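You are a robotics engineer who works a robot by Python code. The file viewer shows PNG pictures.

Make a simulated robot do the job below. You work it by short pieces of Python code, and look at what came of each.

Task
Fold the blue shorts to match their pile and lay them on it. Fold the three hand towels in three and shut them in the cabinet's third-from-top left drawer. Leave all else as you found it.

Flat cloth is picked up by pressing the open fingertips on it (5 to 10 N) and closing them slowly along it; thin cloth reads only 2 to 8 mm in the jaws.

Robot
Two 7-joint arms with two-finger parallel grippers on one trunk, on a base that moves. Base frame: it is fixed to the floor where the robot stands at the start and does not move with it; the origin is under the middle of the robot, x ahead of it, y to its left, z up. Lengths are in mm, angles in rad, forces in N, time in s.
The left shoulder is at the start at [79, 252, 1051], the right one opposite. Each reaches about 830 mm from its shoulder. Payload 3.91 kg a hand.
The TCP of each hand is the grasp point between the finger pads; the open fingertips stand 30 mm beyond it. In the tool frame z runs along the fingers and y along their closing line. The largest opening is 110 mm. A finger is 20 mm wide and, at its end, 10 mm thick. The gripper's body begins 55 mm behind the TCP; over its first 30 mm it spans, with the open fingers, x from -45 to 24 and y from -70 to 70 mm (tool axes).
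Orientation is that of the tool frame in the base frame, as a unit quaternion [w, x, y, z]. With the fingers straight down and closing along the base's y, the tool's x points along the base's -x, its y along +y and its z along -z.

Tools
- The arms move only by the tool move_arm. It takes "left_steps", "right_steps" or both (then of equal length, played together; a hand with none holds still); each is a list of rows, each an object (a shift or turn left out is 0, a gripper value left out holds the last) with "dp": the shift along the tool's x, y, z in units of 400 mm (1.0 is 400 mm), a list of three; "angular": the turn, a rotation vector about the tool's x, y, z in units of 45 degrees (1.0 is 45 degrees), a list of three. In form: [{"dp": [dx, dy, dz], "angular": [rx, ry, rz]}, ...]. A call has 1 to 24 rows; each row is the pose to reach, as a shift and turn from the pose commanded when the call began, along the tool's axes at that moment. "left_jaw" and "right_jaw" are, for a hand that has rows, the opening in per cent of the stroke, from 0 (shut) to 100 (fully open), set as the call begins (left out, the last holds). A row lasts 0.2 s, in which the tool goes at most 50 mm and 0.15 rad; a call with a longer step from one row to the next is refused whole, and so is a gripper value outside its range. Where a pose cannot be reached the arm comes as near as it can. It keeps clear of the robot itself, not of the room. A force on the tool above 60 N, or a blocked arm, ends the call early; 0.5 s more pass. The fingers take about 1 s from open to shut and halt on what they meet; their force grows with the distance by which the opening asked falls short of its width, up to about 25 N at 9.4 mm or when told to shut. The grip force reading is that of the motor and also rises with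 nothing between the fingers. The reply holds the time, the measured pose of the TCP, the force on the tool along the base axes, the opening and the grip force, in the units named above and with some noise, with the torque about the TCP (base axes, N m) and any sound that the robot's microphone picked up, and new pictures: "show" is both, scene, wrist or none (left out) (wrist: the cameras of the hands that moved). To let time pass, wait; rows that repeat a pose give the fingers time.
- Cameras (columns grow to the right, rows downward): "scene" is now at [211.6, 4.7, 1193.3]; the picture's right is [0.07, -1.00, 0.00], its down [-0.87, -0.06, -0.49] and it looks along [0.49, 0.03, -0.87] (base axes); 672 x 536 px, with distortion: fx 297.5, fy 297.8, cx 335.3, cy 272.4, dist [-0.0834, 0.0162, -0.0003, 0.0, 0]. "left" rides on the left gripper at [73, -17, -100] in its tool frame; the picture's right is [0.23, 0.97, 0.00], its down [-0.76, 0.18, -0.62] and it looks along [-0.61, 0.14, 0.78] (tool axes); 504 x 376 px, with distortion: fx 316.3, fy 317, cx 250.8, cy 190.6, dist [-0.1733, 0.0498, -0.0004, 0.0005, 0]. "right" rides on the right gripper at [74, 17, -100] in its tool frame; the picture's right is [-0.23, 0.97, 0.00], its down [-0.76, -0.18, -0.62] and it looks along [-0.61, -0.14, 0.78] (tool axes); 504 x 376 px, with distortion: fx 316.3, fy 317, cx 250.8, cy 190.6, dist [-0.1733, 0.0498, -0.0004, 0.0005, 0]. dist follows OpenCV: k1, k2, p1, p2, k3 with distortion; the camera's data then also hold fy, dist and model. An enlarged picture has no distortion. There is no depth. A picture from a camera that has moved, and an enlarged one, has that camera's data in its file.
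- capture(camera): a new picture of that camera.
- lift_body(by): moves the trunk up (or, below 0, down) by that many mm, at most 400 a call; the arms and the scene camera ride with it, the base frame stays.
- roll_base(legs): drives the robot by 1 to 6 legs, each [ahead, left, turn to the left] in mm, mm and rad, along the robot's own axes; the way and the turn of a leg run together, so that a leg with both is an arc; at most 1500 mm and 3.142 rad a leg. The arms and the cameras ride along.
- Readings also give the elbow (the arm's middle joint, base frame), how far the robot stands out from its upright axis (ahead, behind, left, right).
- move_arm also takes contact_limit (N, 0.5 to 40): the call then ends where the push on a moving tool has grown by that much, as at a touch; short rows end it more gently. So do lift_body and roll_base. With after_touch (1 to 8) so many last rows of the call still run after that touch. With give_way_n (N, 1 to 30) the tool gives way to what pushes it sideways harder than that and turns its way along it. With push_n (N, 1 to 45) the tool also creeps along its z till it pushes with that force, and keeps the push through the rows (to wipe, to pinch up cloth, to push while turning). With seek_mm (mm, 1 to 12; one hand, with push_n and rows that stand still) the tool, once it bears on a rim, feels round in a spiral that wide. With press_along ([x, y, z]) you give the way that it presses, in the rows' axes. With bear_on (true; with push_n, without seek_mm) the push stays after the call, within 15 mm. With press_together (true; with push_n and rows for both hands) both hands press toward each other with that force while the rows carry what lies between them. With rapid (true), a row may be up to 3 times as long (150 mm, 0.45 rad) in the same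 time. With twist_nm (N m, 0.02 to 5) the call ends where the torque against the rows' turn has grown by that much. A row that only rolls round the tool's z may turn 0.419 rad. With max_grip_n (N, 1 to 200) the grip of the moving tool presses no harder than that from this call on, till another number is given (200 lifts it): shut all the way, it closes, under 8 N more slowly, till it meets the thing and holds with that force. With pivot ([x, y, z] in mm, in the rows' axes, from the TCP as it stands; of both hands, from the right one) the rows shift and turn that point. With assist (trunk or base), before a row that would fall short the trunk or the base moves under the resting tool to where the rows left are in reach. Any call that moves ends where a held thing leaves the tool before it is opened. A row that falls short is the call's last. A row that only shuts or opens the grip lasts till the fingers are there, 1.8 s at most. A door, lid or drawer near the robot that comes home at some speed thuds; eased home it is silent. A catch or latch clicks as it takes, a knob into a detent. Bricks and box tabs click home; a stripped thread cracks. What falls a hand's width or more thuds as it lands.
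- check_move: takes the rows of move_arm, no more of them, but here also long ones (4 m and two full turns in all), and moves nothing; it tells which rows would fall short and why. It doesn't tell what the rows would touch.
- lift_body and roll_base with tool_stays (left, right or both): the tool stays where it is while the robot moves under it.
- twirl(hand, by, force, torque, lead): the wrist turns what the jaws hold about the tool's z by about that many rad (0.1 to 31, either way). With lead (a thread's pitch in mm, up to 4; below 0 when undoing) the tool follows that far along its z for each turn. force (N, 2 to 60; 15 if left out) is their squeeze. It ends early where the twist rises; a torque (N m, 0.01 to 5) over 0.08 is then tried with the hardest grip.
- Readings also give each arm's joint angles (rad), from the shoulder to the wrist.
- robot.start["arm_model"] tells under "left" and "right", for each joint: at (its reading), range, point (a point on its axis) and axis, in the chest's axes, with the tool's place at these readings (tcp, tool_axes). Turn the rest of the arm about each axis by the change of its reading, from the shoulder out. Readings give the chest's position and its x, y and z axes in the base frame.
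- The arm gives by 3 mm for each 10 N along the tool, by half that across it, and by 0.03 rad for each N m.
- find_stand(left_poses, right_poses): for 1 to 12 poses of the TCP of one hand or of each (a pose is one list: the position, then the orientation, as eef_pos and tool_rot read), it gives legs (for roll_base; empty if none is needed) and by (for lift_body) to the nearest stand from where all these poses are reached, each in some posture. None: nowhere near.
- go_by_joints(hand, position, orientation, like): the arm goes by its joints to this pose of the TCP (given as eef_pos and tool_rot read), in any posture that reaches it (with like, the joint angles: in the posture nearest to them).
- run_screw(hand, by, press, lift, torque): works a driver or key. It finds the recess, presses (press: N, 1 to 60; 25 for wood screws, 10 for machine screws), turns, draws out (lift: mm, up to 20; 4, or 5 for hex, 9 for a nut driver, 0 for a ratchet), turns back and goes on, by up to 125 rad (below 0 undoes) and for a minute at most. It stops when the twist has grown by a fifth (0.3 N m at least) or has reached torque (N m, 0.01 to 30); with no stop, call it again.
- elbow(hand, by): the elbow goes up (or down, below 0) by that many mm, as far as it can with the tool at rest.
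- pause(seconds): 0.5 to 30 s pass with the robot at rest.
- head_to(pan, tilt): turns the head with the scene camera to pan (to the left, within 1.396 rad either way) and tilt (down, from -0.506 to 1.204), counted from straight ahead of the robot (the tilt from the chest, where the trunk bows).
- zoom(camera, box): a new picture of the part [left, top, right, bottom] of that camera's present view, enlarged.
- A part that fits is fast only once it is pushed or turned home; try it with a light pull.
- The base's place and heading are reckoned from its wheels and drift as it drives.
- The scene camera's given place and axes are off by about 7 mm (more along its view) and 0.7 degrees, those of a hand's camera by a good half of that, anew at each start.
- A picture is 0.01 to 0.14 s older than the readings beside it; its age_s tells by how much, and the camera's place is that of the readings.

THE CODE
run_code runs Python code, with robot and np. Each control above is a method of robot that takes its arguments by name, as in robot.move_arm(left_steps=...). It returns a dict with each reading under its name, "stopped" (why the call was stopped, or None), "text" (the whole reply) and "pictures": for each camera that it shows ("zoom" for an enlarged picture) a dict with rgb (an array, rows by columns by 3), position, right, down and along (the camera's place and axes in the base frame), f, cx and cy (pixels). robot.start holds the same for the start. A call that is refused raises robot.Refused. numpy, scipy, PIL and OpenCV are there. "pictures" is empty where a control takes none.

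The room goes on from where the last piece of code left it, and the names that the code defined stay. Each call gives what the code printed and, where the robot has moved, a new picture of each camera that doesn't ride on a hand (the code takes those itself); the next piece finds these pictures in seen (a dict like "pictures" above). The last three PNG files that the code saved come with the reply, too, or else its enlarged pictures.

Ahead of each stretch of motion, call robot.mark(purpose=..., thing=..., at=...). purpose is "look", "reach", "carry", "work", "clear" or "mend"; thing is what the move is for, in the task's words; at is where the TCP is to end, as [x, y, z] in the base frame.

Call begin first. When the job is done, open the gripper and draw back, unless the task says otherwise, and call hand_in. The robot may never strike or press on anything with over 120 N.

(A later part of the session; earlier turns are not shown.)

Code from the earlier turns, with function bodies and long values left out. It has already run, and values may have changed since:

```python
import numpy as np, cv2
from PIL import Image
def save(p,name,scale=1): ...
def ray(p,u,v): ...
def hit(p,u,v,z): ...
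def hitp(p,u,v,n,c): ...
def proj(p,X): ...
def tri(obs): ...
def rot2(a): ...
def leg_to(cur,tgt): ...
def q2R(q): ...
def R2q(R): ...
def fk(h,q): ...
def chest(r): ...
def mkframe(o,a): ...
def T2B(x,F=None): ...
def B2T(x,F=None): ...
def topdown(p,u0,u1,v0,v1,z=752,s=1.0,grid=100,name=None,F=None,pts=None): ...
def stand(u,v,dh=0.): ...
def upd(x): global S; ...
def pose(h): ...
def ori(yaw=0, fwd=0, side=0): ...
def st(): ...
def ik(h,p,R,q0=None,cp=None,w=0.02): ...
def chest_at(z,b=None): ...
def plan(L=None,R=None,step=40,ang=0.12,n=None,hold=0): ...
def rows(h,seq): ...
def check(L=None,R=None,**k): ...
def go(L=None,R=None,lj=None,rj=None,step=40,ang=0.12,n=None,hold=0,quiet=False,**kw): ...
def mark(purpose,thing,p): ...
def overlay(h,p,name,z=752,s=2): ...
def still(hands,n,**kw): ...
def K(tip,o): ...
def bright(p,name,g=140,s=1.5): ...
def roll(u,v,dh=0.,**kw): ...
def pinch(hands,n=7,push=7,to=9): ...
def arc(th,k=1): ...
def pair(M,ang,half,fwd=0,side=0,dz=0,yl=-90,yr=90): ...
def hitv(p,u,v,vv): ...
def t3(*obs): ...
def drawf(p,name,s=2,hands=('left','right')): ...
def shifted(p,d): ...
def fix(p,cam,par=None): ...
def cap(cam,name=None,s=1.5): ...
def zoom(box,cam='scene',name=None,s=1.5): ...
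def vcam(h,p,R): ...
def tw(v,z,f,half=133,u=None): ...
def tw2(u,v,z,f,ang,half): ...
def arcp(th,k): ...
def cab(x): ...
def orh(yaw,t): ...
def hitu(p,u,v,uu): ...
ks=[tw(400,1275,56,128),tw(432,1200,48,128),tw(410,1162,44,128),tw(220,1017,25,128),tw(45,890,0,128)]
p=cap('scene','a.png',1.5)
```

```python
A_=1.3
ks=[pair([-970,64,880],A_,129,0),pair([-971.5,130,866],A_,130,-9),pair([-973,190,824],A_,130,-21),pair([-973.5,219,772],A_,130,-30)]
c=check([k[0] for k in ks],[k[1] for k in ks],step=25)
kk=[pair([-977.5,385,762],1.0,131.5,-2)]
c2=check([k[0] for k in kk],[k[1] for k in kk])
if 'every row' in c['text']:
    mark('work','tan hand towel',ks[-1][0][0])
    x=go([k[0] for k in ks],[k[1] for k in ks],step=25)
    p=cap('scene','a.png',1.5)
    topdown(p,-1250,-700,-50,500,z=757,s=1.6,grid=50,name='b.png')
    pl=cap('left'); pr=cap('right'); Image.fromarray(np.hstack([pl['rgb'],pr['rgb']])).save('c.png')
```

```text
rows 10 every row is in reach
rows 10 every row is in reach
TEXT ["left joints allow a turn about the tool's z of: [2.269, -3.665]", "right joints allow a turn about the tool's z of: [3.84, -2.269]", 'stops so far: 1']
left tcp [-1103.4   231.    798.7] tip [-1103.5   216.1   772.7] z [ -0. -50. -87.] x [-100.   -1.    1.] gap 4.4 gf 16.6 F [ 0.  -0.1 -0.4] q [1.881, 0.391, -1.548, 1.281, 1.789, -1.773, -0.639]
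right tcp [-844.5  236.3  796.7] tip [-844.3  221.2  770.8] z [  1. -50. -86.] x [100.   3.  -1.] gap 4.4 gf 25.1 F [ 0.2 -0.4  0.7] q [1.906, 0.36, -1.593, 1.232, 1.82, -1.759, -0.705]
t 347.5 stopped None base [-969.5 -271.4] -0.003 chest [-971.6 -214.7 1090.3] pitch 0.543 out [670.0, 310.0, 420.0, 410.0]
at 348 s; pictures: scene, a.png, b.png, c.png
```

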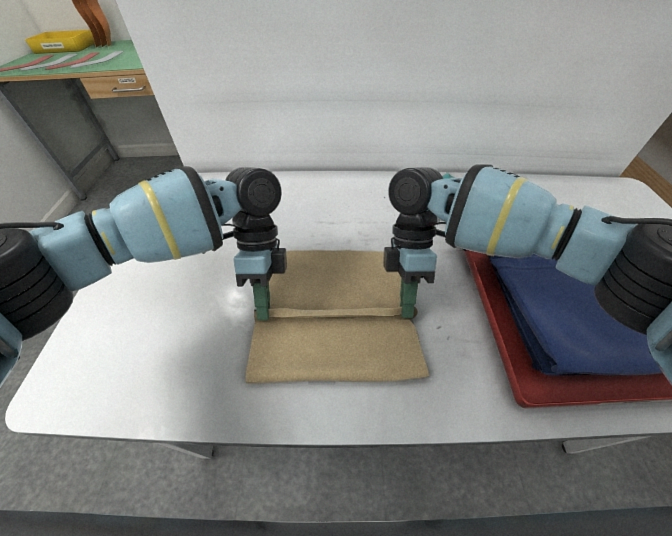

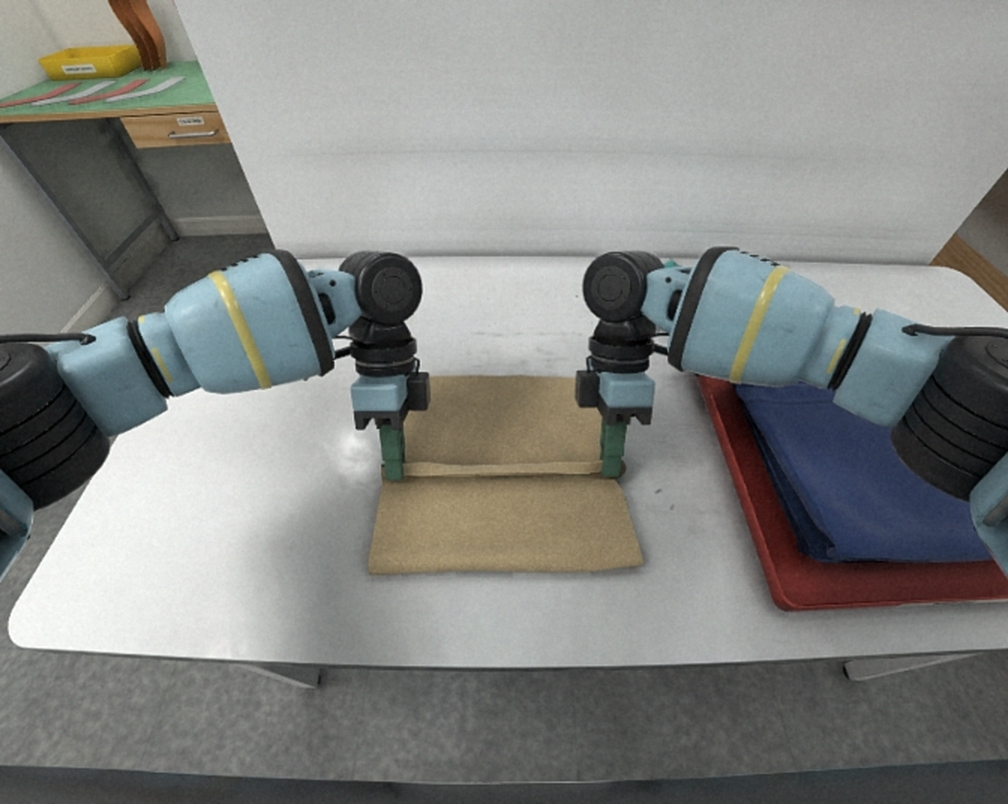

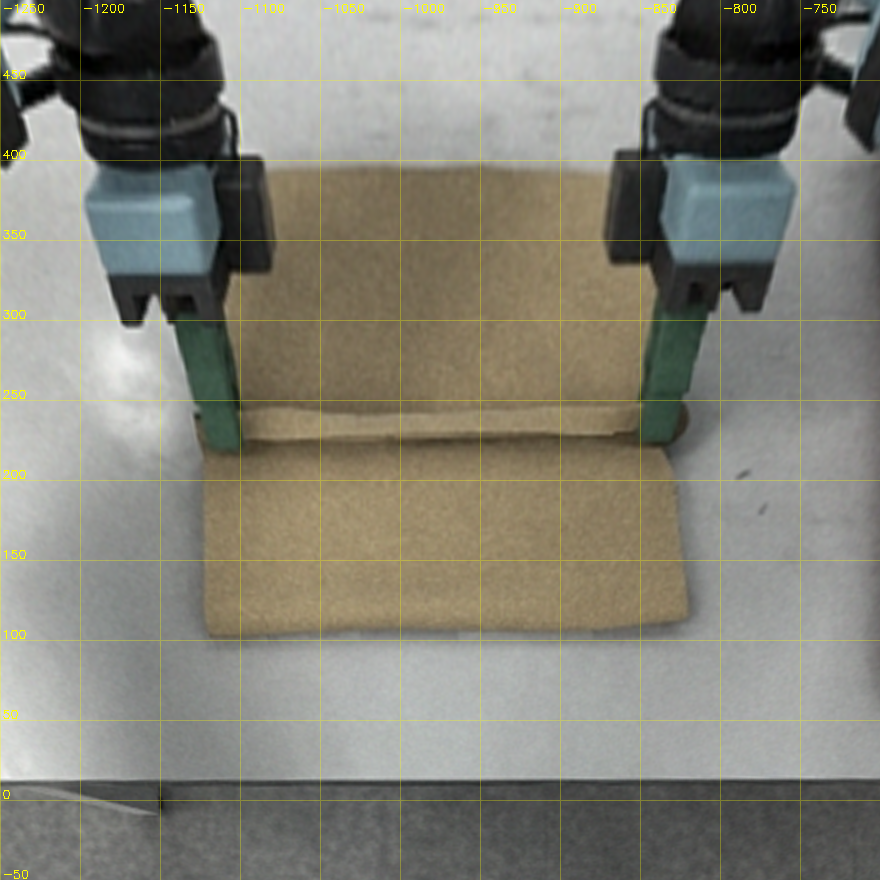

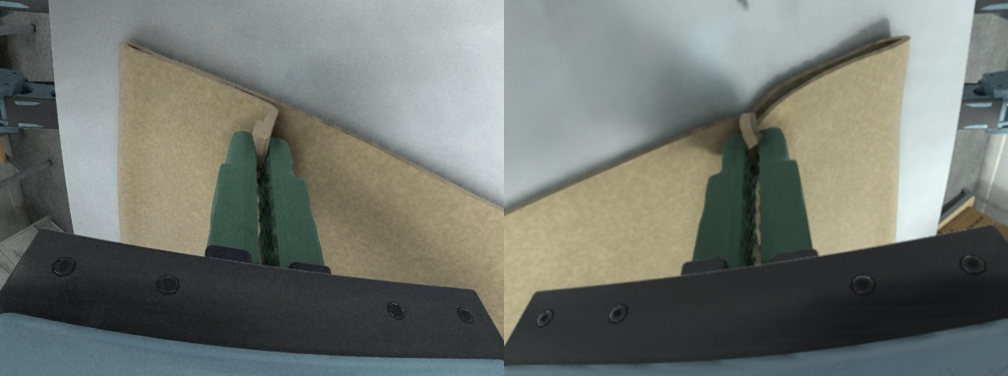

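```python
z=zoom([235,270,435,400],'scene','a.png',1.6)
zl=zoom([180,60,340,200],'left','b.png',1.2); zr=zoom([170,60,330,200],'right','c.png',1.2)
```

```text
at 348 s; pictures: a.png, b.png, c.png
```

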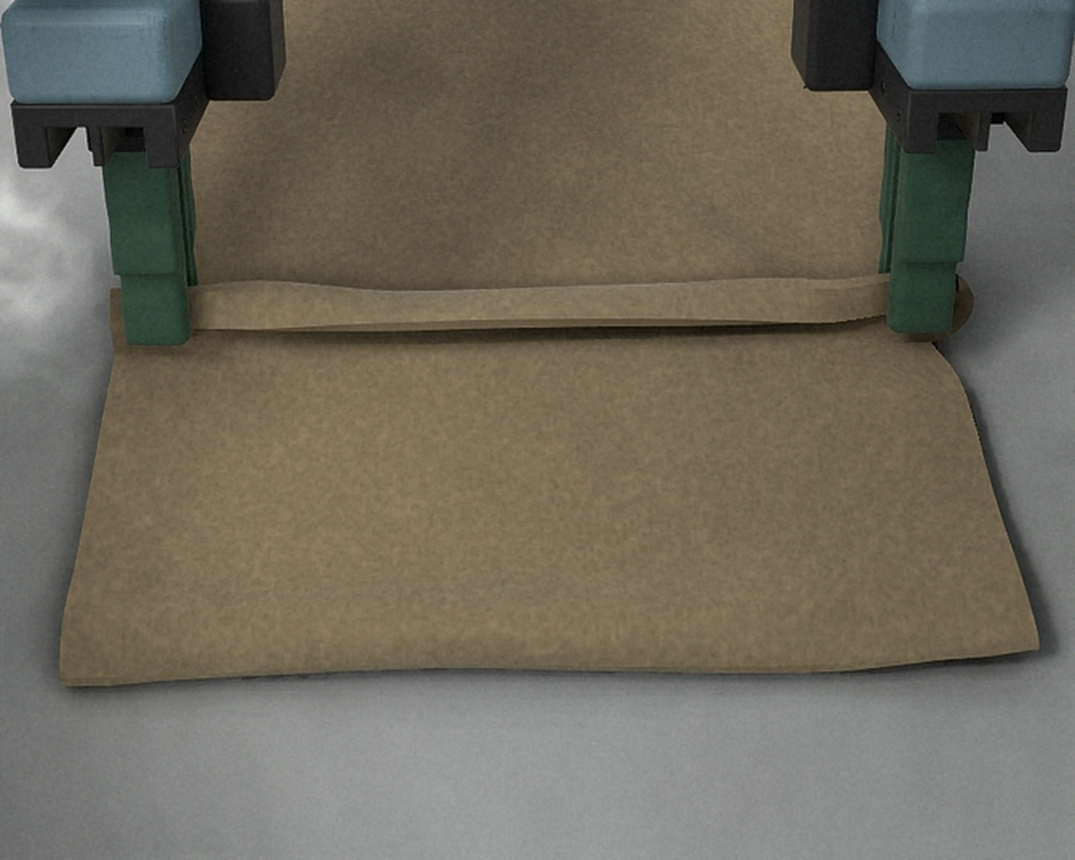

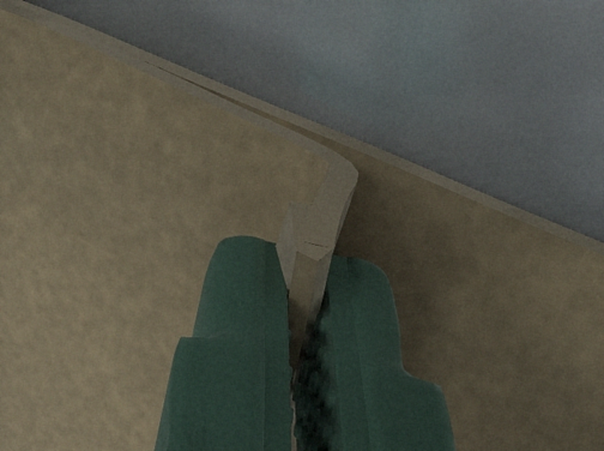

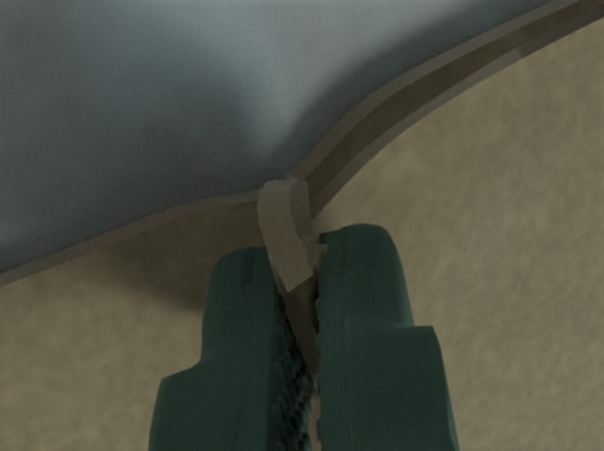

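```python
z=zoom([385,285,445,345],'scene'); bright(z,'a.png',170,1.4)
zr=zoom([130,0,430,220],'right'); bright(zr,'b.png',170,2)
pr=cap('right'); topdown(pr,-900,-760,80,330,z=756,s=3.5,grid=25,name='c.png');
```

```text
at 348 s; pictures: a.png, b.png, c.png
```

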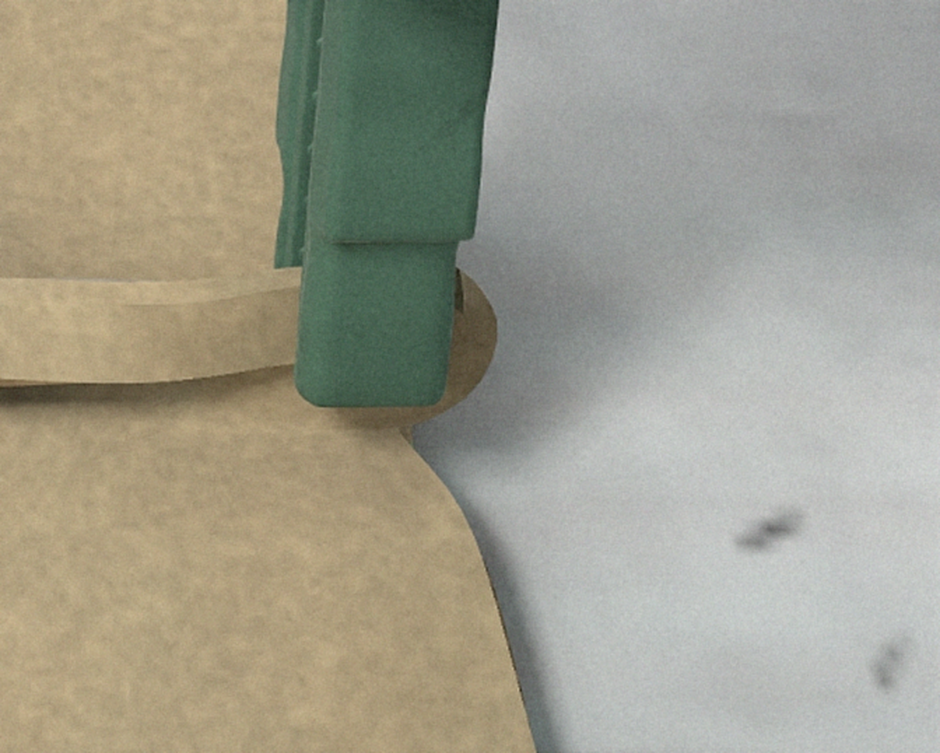

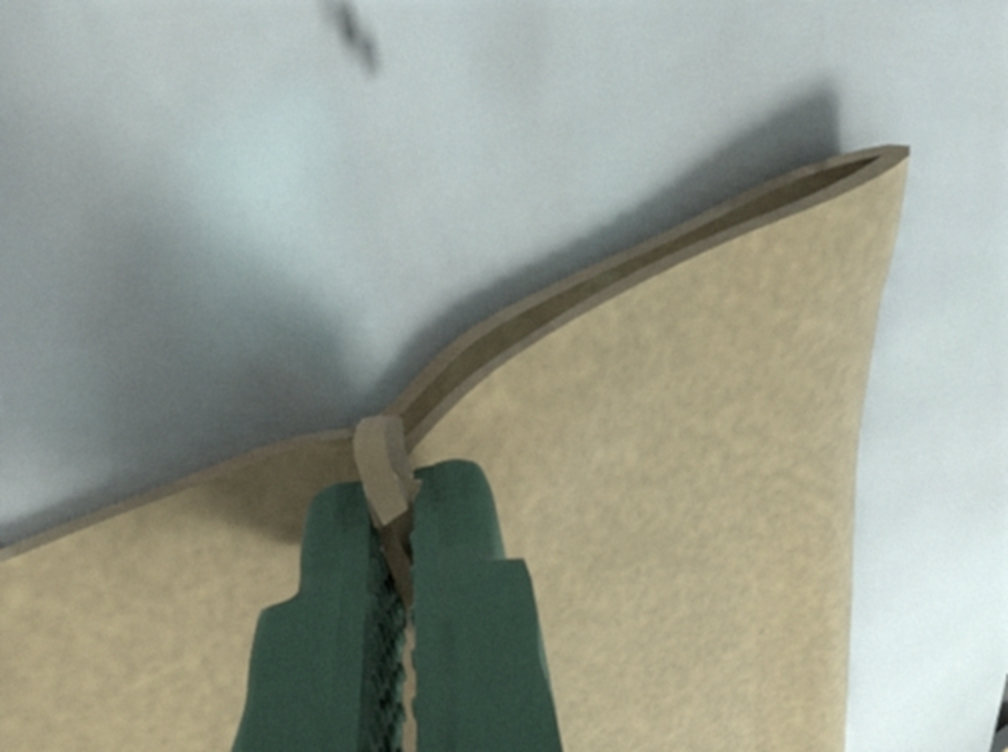

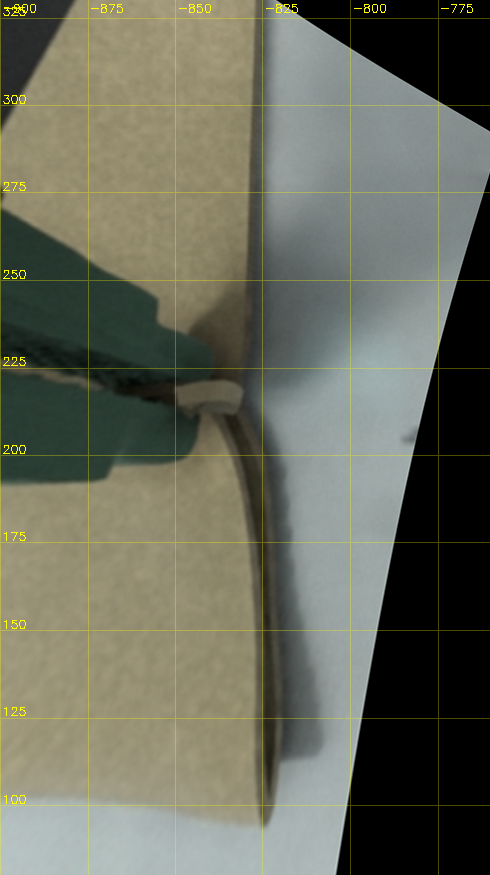

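```python
mark('reach','tan hand towel',[-1109,381,830])
ks=[pair([-973.5,221,776],A_,130,-27,dz=3)]
x=go([k[0] for k in ks],[k[1] for k in ks],lj=32,rj=32,n=2,quiet=True)
ks=[pair([-974,235,773],A_,130,-15,dz=3),pair([-974.5,262,767],A_,130,-3,dz=3),pair([-975,288,769],A_,130,-2,dz=3),pair([-976,335,800],A_,131,-2,dz=3),pair([-977,378,800],1.0,131.5,-2,dz=3)]
x=go([k[0] for k in ks],[k[1] for k in ks],step=22)
p=cap('scene','a.png',1.5)
topdown(p,-1200,-750,50,450,z=757,s=2,grid=50,name='b.png')
pl=cap('left'); pr=cap('right'); overlay('left',pl,'l.png',755,1.3); overlay('right',pr,'r.png',757,1.3)
Image.fromarray(np.hstack([np.array(Image.open('l.png')),np.array(Image.open('r.png'))])).save('c.png')
import os; os.remove('l.png'); os.remove('r.png')
```

```text
TEXT ["left joints allow a turn about the tool's z of: [2.269, -3.665]", "right joints allow a turn about the tool's z of: [4.014, -2.269]", 'stops so far: 1']
TEXT ["left joints allow a turn about the tool's z of: [2.094, -3.84]", "right joints allow a turn about the tool's z of: [3.84, -2.094]", 'stops so far: 1']
left tcp [-1108.1   376.5   829.9] tip [-1108.2   375.5   799.9] z [  -0.   -3. -100.] x [-100.   -2.    0.] gap 35.4 gf 0.0 F [-0.  -0.3 -0.5] q [2.004, 0.269, -1.555, 0.97, 1.508, -1.527, -0.852]
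right tcp [-844.5  381.3  832.6] tip [-844.6  380.   802.6] z [  -0.   -4. -100.] x [100.   2.  -0.] gap 35.5 gf 0.0 F [ 0.5 -0.2  0.5] q [2.012, 0.222, -1.559, 0.897, 1.529, -1.532, -0.916]
t 351.0 stopped None base [-969.5 -271.4] -0.003 chest [-971.7 -214.5 1090.1] pitch 0.544 out [720.0, 310.0, 380.0, 360.0]
at 351 s; pictures: scene, a.png, b.png, c.png
```

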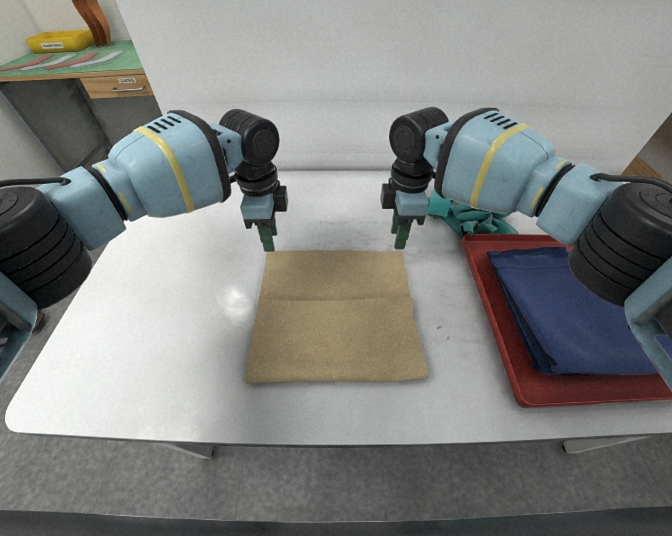

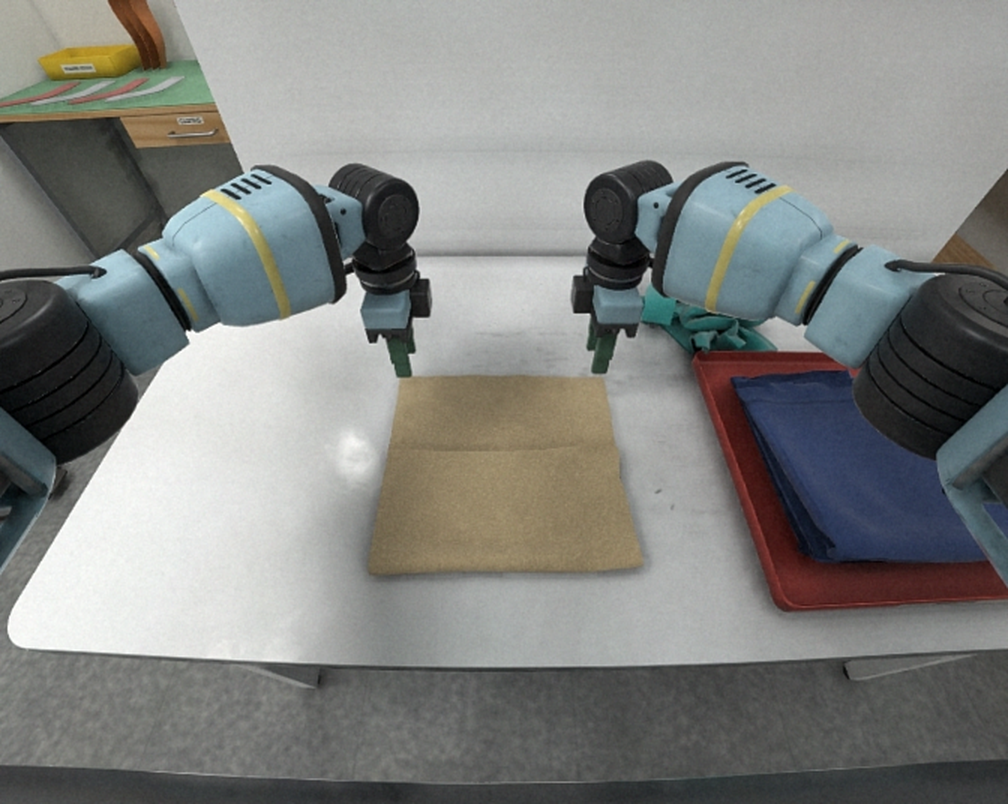

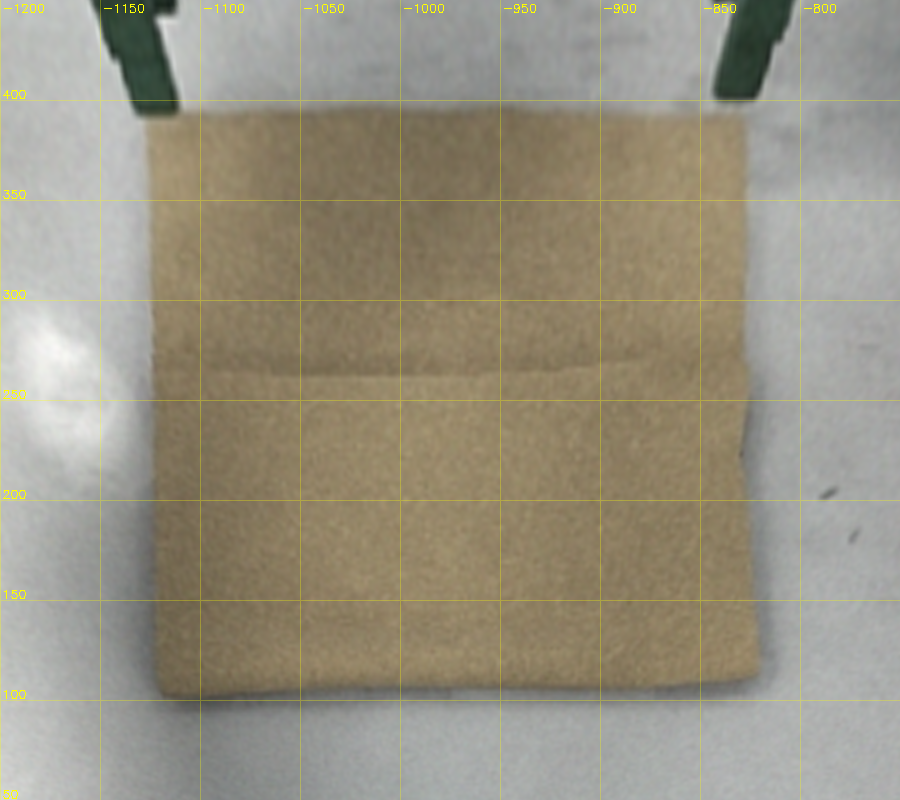

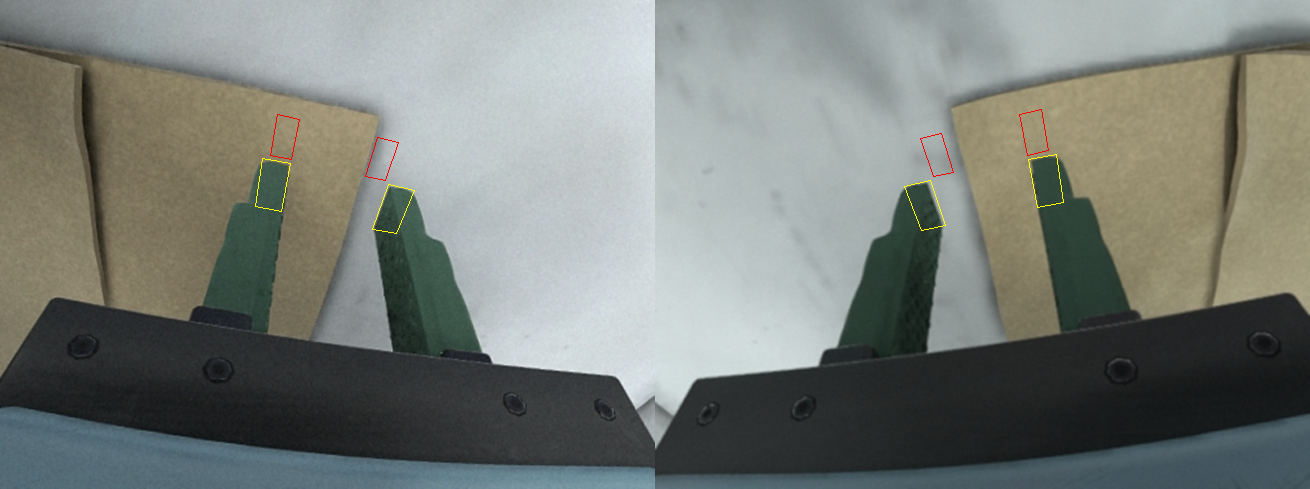

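```python
k=pair([-977,376.7,762],1.0,131.5,-2,dz=3)
mark('reach','tan hand towel',k[0][0])
x=go([k[0]],[k[1]],lj=34,rj=34,step=20,quiet=True)
still(['left','right'],6,push_n=7); st()
pinch(['left','right'],n=3); st()
pl=cap('left'); pr=cap('right'); Image.fromarray(np.hstack([pl['rgb'],pr['rgb']])).save('c.png')
```

```text
TEXT ["left joints allow a turn about the tool's z of: [2.094, -3.84]", "right joints allow a turn about the tool's z of: [3.84, -2.094]", 'stops so far: 1']
TEXT ['stops so far: 1']
left tcp [-1108.2   375.2   782.6] tip [-1108.2   374.1   752.6] z [  -0.   -4. -100.] x [-100.   -2.    0.] gap 35.4 gf 0.0 F [-1.2 -1.1  7.1] q [1.925, 0.243, -1.56, 0.909, 1.468, -1.463, -0.881]
right tcp [-846.1  379.6  785.8] tip [-846.1  378.8  755.8] z [   0.   -3. -100.] x [100.   1.   0.] gap 38.4 gf 0.0 F [0.6 0.4 5.7] q [1.936, 0.204, -1.567, 0.867, 1.473, -1.456, -0.915]
t 353.2 stopped None base [-969.5 -271.5] -0.003 chest [-971.7 -215.5 1090.3] pitch 0.543 out [710.0, 310.0, 370.0, 360.0]
TEXT ['stops so far: 1']
slow [(10.0, 2.0), (11.4, 3.5)] 356.2
TEXT ['stops so far: 1']
full [(4.6, 25.2), (3.7, 24.9)] 357.6
left tcp [-1107.7   374.5   782. ] tip [-1107.7   373.5   752. ] z [   0.   -3. -100.] x [-100.   -2.   -0.] gap 4.6 gf 25.2 F [0.9 0.2 6. ] q [1.922, 0.248, -1.553, 0.918, 1.464, -1.459, -0.876]
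right tcp [-847.2  378.9  786.4] tip [-847.2  378.1  756.4] z [   0.   -3. -100.] x [100.   1.   0.] gap 3.7 gf 24.9 F [-1.5 -1.3  7.2] q [1.934, 0.204, -1.564, 0.869, 1.471, -1.459, -0.915]
t 357.6 stopped None base [-969.5 -271.4] -0.003 chest [-971.7 -215.7 1090.2] pitch 0.543 out [710.0, 310.0, 370.0, 360.0]
at 358 s; pictures: scene, c.png
```

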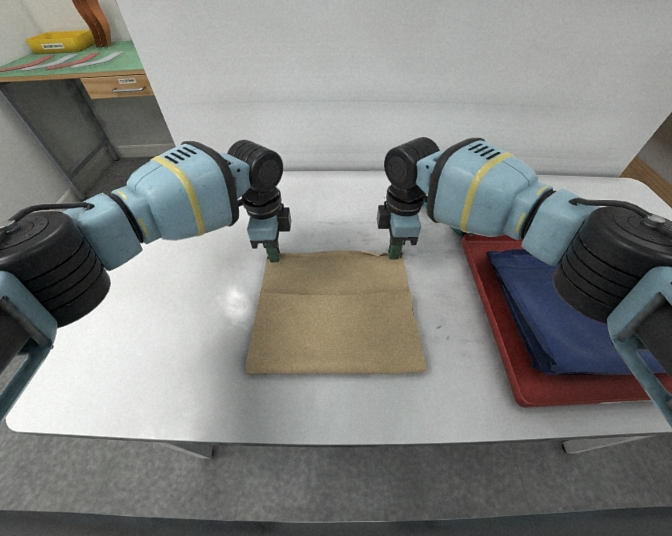

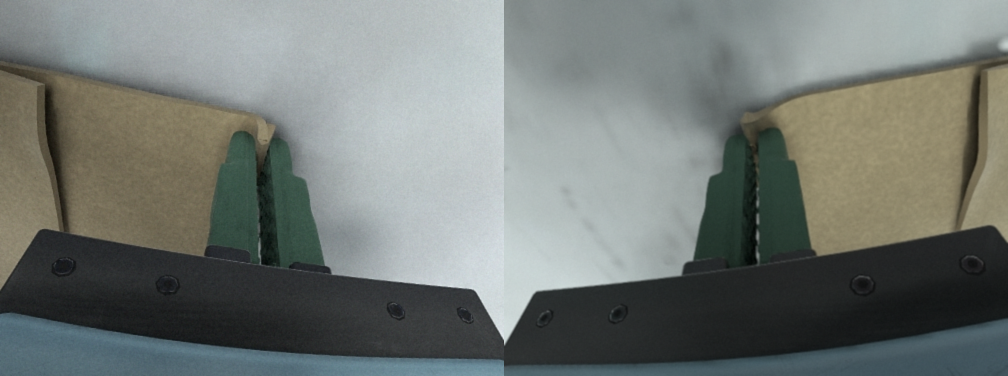

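```python
p=cap('scene'); topdown(p,-1200,-750,50,450,z=758,s=2,grid=50,name='a.png')
cv,R_=266,109
def arc(th,k,f,uc=-976.5,half=130.5): 
    return pair([uc+ (1-np.cos(np.radians(th)))*1.5,cv+k*R_*np.cos(np.radians(th)),756+k*R_*np.sin(np.radians(th))],1.0,half,f,dz=3)
ks=[arc(20,.99,0),arc(55,.99,6),arc(90,1.0,14),arc(125,1.0,24),arc(150,.99,31)]
c=check([k[0] for k in ks],[k[1] for k in ks],step=22)
if 'every row' in c['text']:
    mark('work','tan hand towel',arc(170,1,35)[0][0])
    x=go([k[0] for k in ks],[k[1] for k in ks],step=22)
    p=cap('scene'); topdown(p,-1200,-750,50,450,z=760,s=2,grid=50,name='b.png')
    pl=cap('left'); pr=cap('right'); Image.fromarray(np.hstack([pl['rgb'],pr['rgb']])).resize((1512,564),Image.LANCZOS).save('c.png')
```

```text
rows 14 every row is in reach
TEXT ["left joints allow a turn about the tool's z of: [3.84, -3.491]", "right joints allow a turn about the tool's z of: [3.491, -3.84]", 'stops so far: 1']
left tcp [-1104.5   155.1   831.9] tip [-1104.5   170.5   806.2] z [ -0.  51. -86.] x [-100.   -1.   -1.] gap 4.4 gf 24.5 F [ 1.5 -0.1 -0.2] q [1.941, 0.684, -1.721, 2.382, 0.757, -1.581, 0.183]
right tcp [-841.8  159.6  835.2] tip [-842.   175.   809.5] z [ -0.  52. -86.] x [100.   2.   1.] gap 3.1 gf 25.2 F [-2.  -0.3  0.4] q [1.962, 0.674, -1.726, 2.368, 0.771, -1.567, 0.145]
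t 360.9 stopped None base [-969.5 -271.5] -0.003 chest [-971.6 -214.5 1089.9] pitch 0.544 out [460.0, 310.0, 500.0, 500.0]
at 361 s; pictures: scene, a.png, b.png, c.png
```

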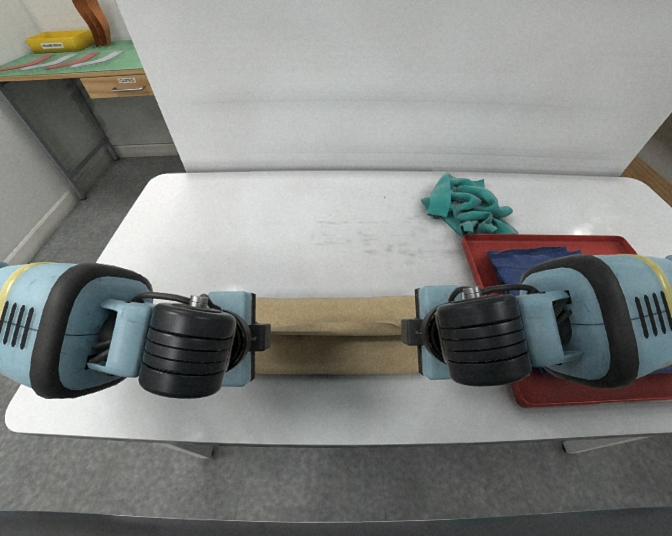

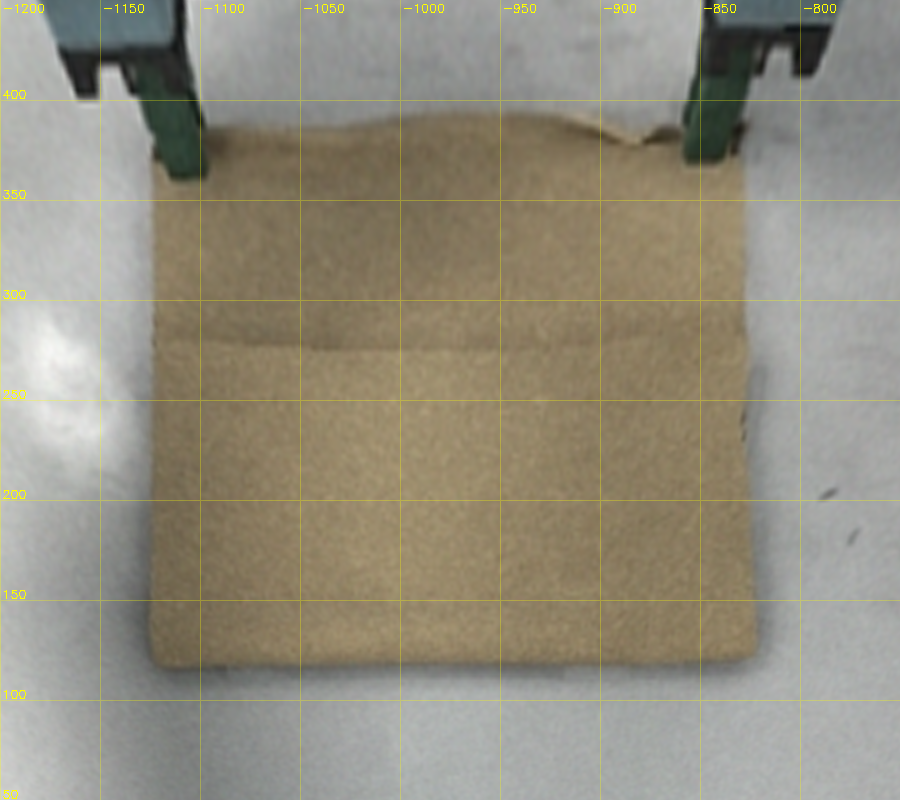

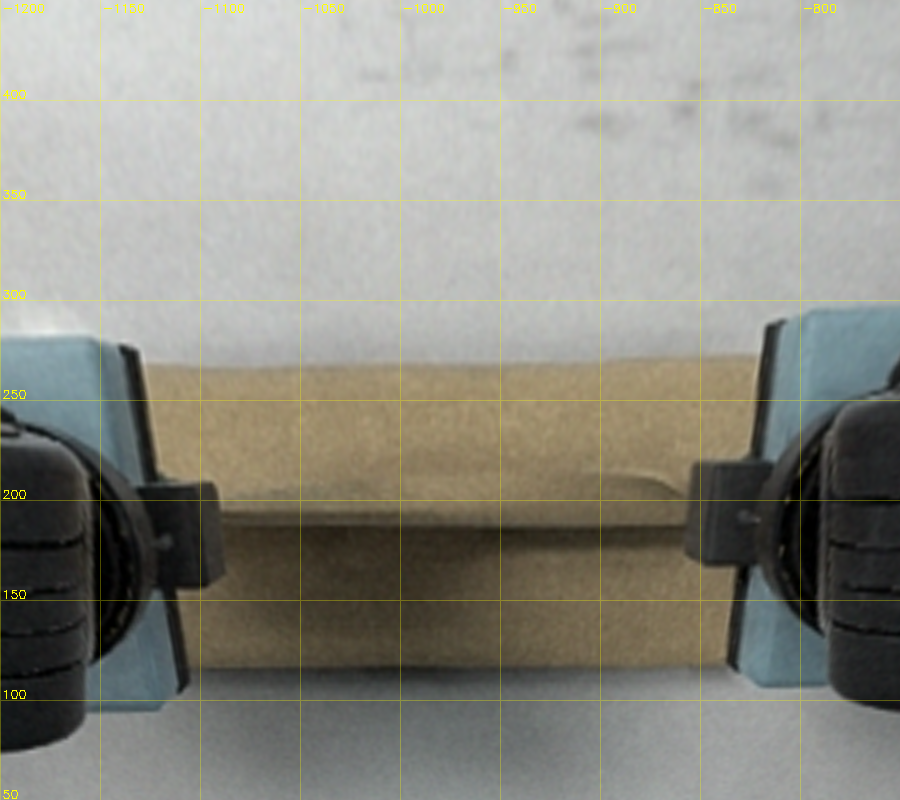

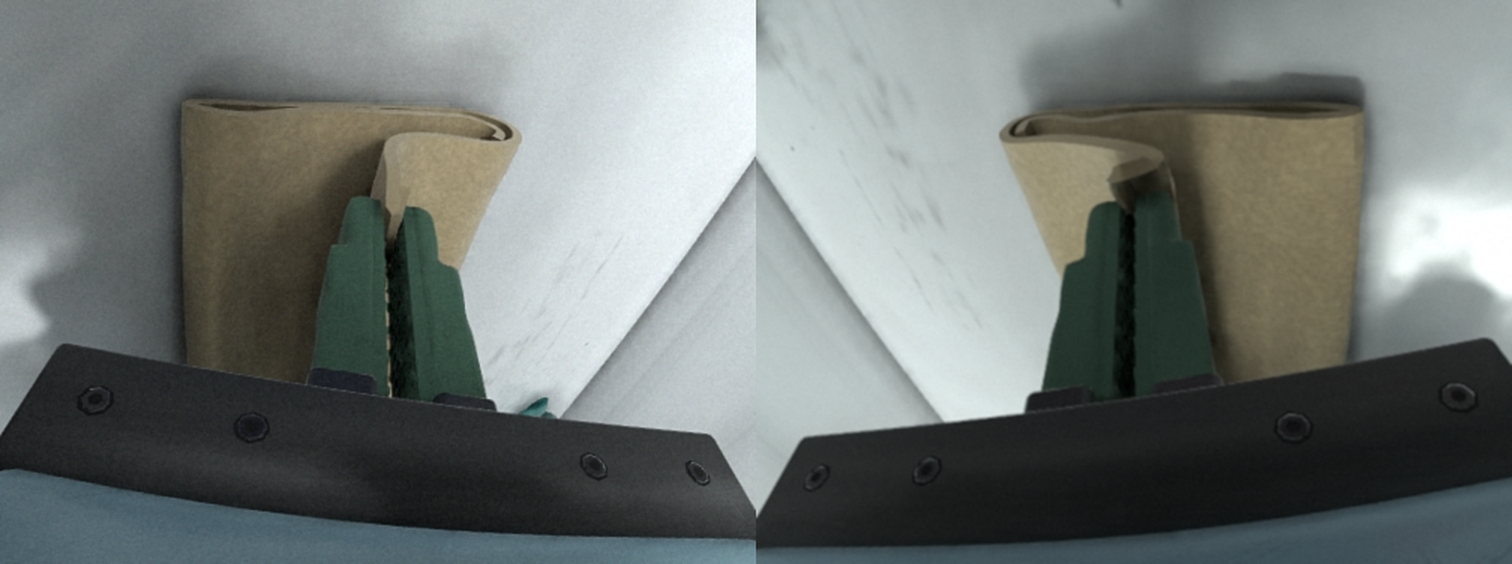

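```python
ks=[pair([-974,160,790],0.8,130.5,34,dz=3),pair([-974,156,780],0.8,130.5,34,dz=3)]
x=go([k[0] for k in ks],[k[1] for k in ks],step=16,quiet=True)
p=cap('scene'); topdown(p,-1200,-750,50,450,z=762,s=2,grid=50,name='b.png')
pl=cap('left'); pr=cap('right'); Image.fromarray(np.hstack([pl['rgb'],pr['rgb']])).resize((1512,564),Image.LANCZOS).save('c.png')
st()
```

```text
TEXT ["left joints allow a turn about the tool's z of: [4.014, -4.363]", "right joints allow a turn about the tool's z of: [4.363, -3.84]", 'stops so far: 1']
left tcp [-1105.3   137.1   804.8] tip [-1105.2   153.8   779.9] z [  0.  56. -83.] x [-100.   -1.   -1.] gap 4.4 gf 25.1 F [ 0.8  0.1 -0.2] q [1.866, 0.675, -1.796, 2.421, 0.581, -1.609, 0.25]
right tcp [-843.6  141.4  807.4] tip [-843.5  158.2  782.5] z [  0.  56. -83.] x [100.   1.   1.] gap 3.1 gf 25.0 F [-1.1 -0.   0.1] q [1.885, 0.648, -1.798, 2.403, 0.599, -1.616, 0.236]
t 362.1 stopped None base [-969.5 -271.4] -0.003 chest [-971.7 -214.5 1089.9] pitch 0.544 out [440.0, 310.0, 500.0, 500.0]
at 362 s; pictures: scene, b.png, c.png
```

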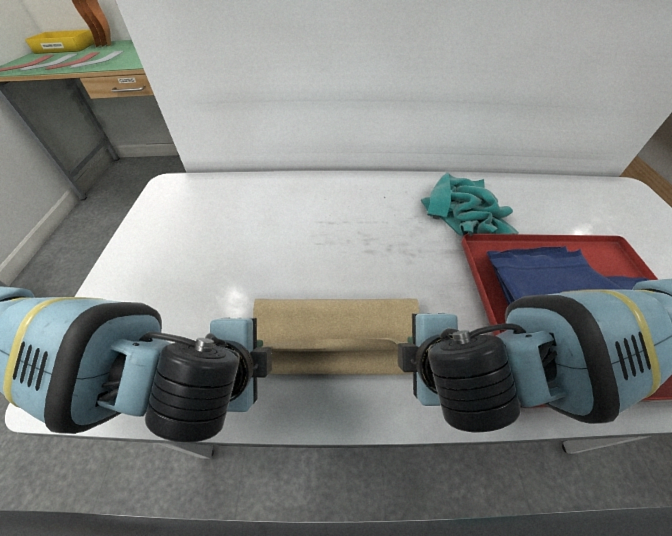

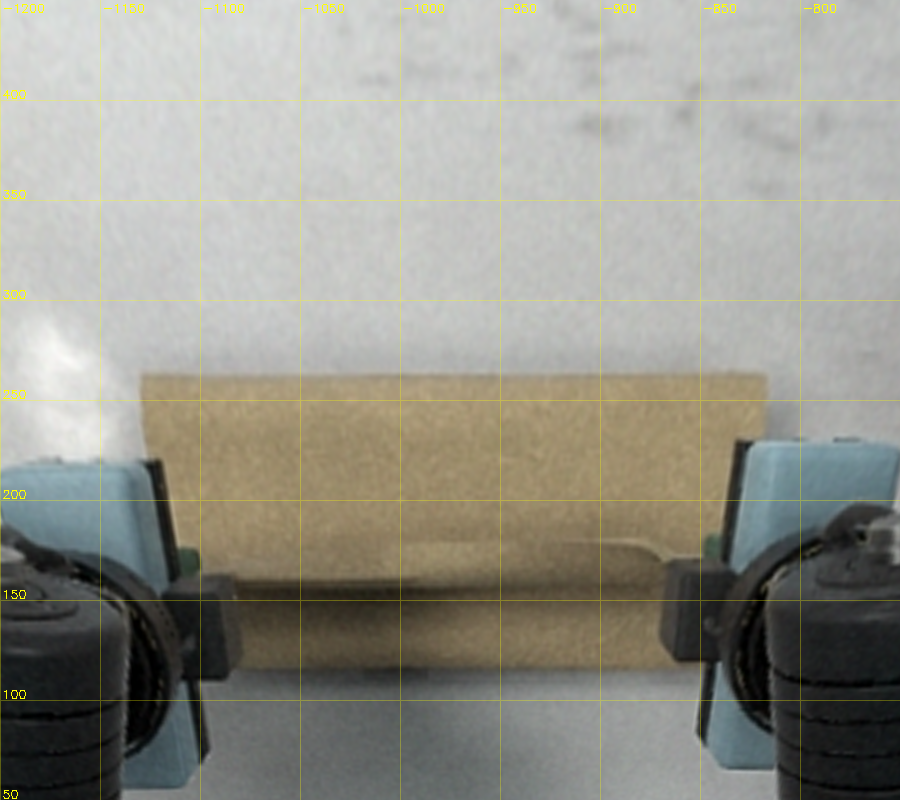

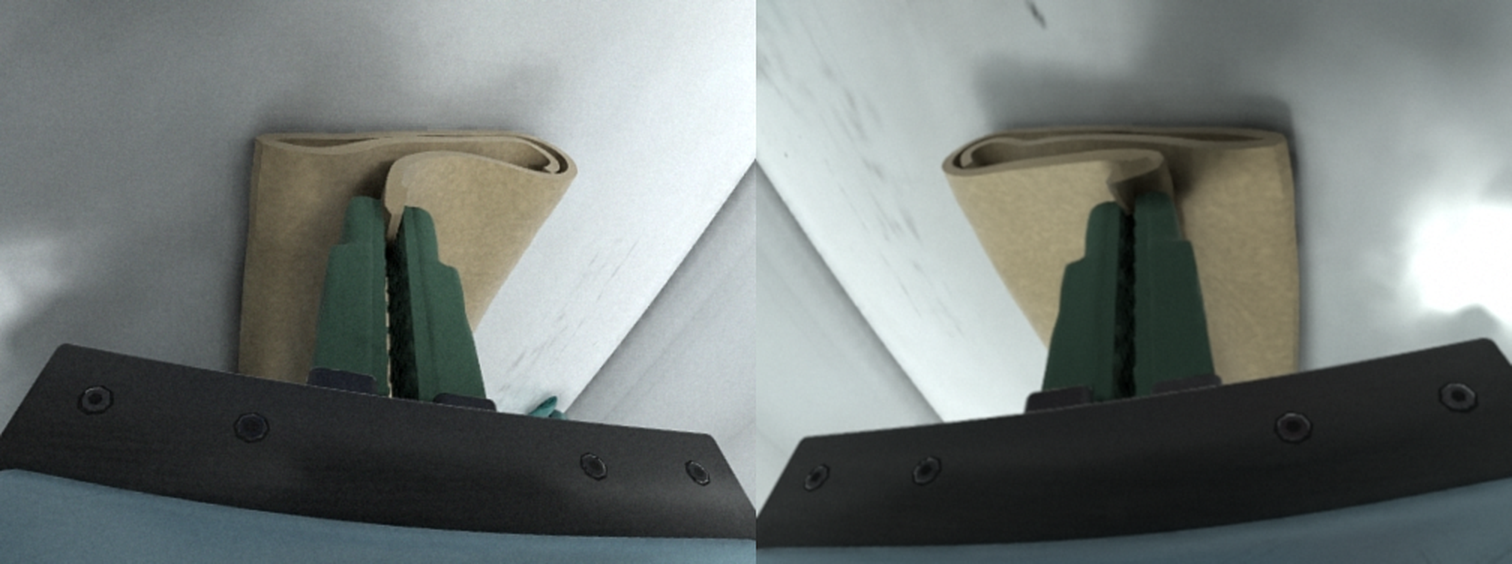

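```python
k0=pair([-974,154,779],0.8,130.5,31,dz=3)
ks=[pair([-974,143,777],0.8,130.5,18,dz=3),pair([-974,118,772],0.8,130.5,5,dz=3),pair([-974,96,775],0.8,130.5,3,dz=3),pair([-974,85,815],0.8,130.5,2,dz=3)]
Lk=[k[0] for k in ks]+[K([-1050,130,870],ori(-50,0,-4)),K([-966,185,860],ori(-3,0,-8))]
Rk=[k[1] for k in ks]+[K([-800,110,875],ori(75,3)),K([-752,150,900],ori(60,5))]
c=check([k0[0]]+Lk,[k0[1]]+Rk,step=25)
if 'every row' in c['text']:
    mark('clear','tan hand towel',Lk[-1][0])
    x=go([k0[0]],[k0[1]],lj=30,rj=30,n=2,quiet=True)
    x=go(Lk,Rk,step=25,ang=0.14)
    p=cap('scene','a.png'); topdown(p,-1200,-750,50,450,z=762,s=2,grid=50,name='b.png')
    pl=cap('left'); pr=cap('right'); Image.fromarray(np.hstack([pl['rgb'],pr['rgb']])).resize((1512,564),Image.LANCZOS).save('c.png')
```

```text
rows 20 every row is in reach
TEXT ["left joints allow a turn about the tool's z of: [3.84, -4.363]", "right joints allow a turn about the tool's z of: [4.363, -3.84]", 'stops so far: 1']
TEXT ["left joints allow a turn about the tool's z of: [4.363, -1.571]", "right joints allow a turn about the tool's z of: [2.618, -3.142]", 'stops so far: 1']
left tcp [-961.4  184.8  889.2] tip [-965.6  184.7  859.5] z [-14.  -0. -99.] x [  -5. -100.    1.] gap 33.3 gf 0.1 F [-0.7 -0.   0. ] q [2.08, 0.138, -1.545, 1.648, 1.534, -1.737, 1.454]
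right tcp [-752.   147.8  929.4] tip [-751.9  150.2  899.5] z [   0.    8. -100.] x [ 87. -50.  -4.] gap 33.0 gf 0.0 F [ 0.4 -0.2  0.3] q [2.121, 0.948, -1.447, 2.241, 1.574, -1.649, 0.243]
t 366.9 stopped None base [-969.5 -271.4] -0.003 chest [-971.6 -214.8 1090.9] pitch 0.543 out [500.0, 310.0, 320.0, 570.0]
at 367 s; pictures: scene, a.png, b.png, c.png
```

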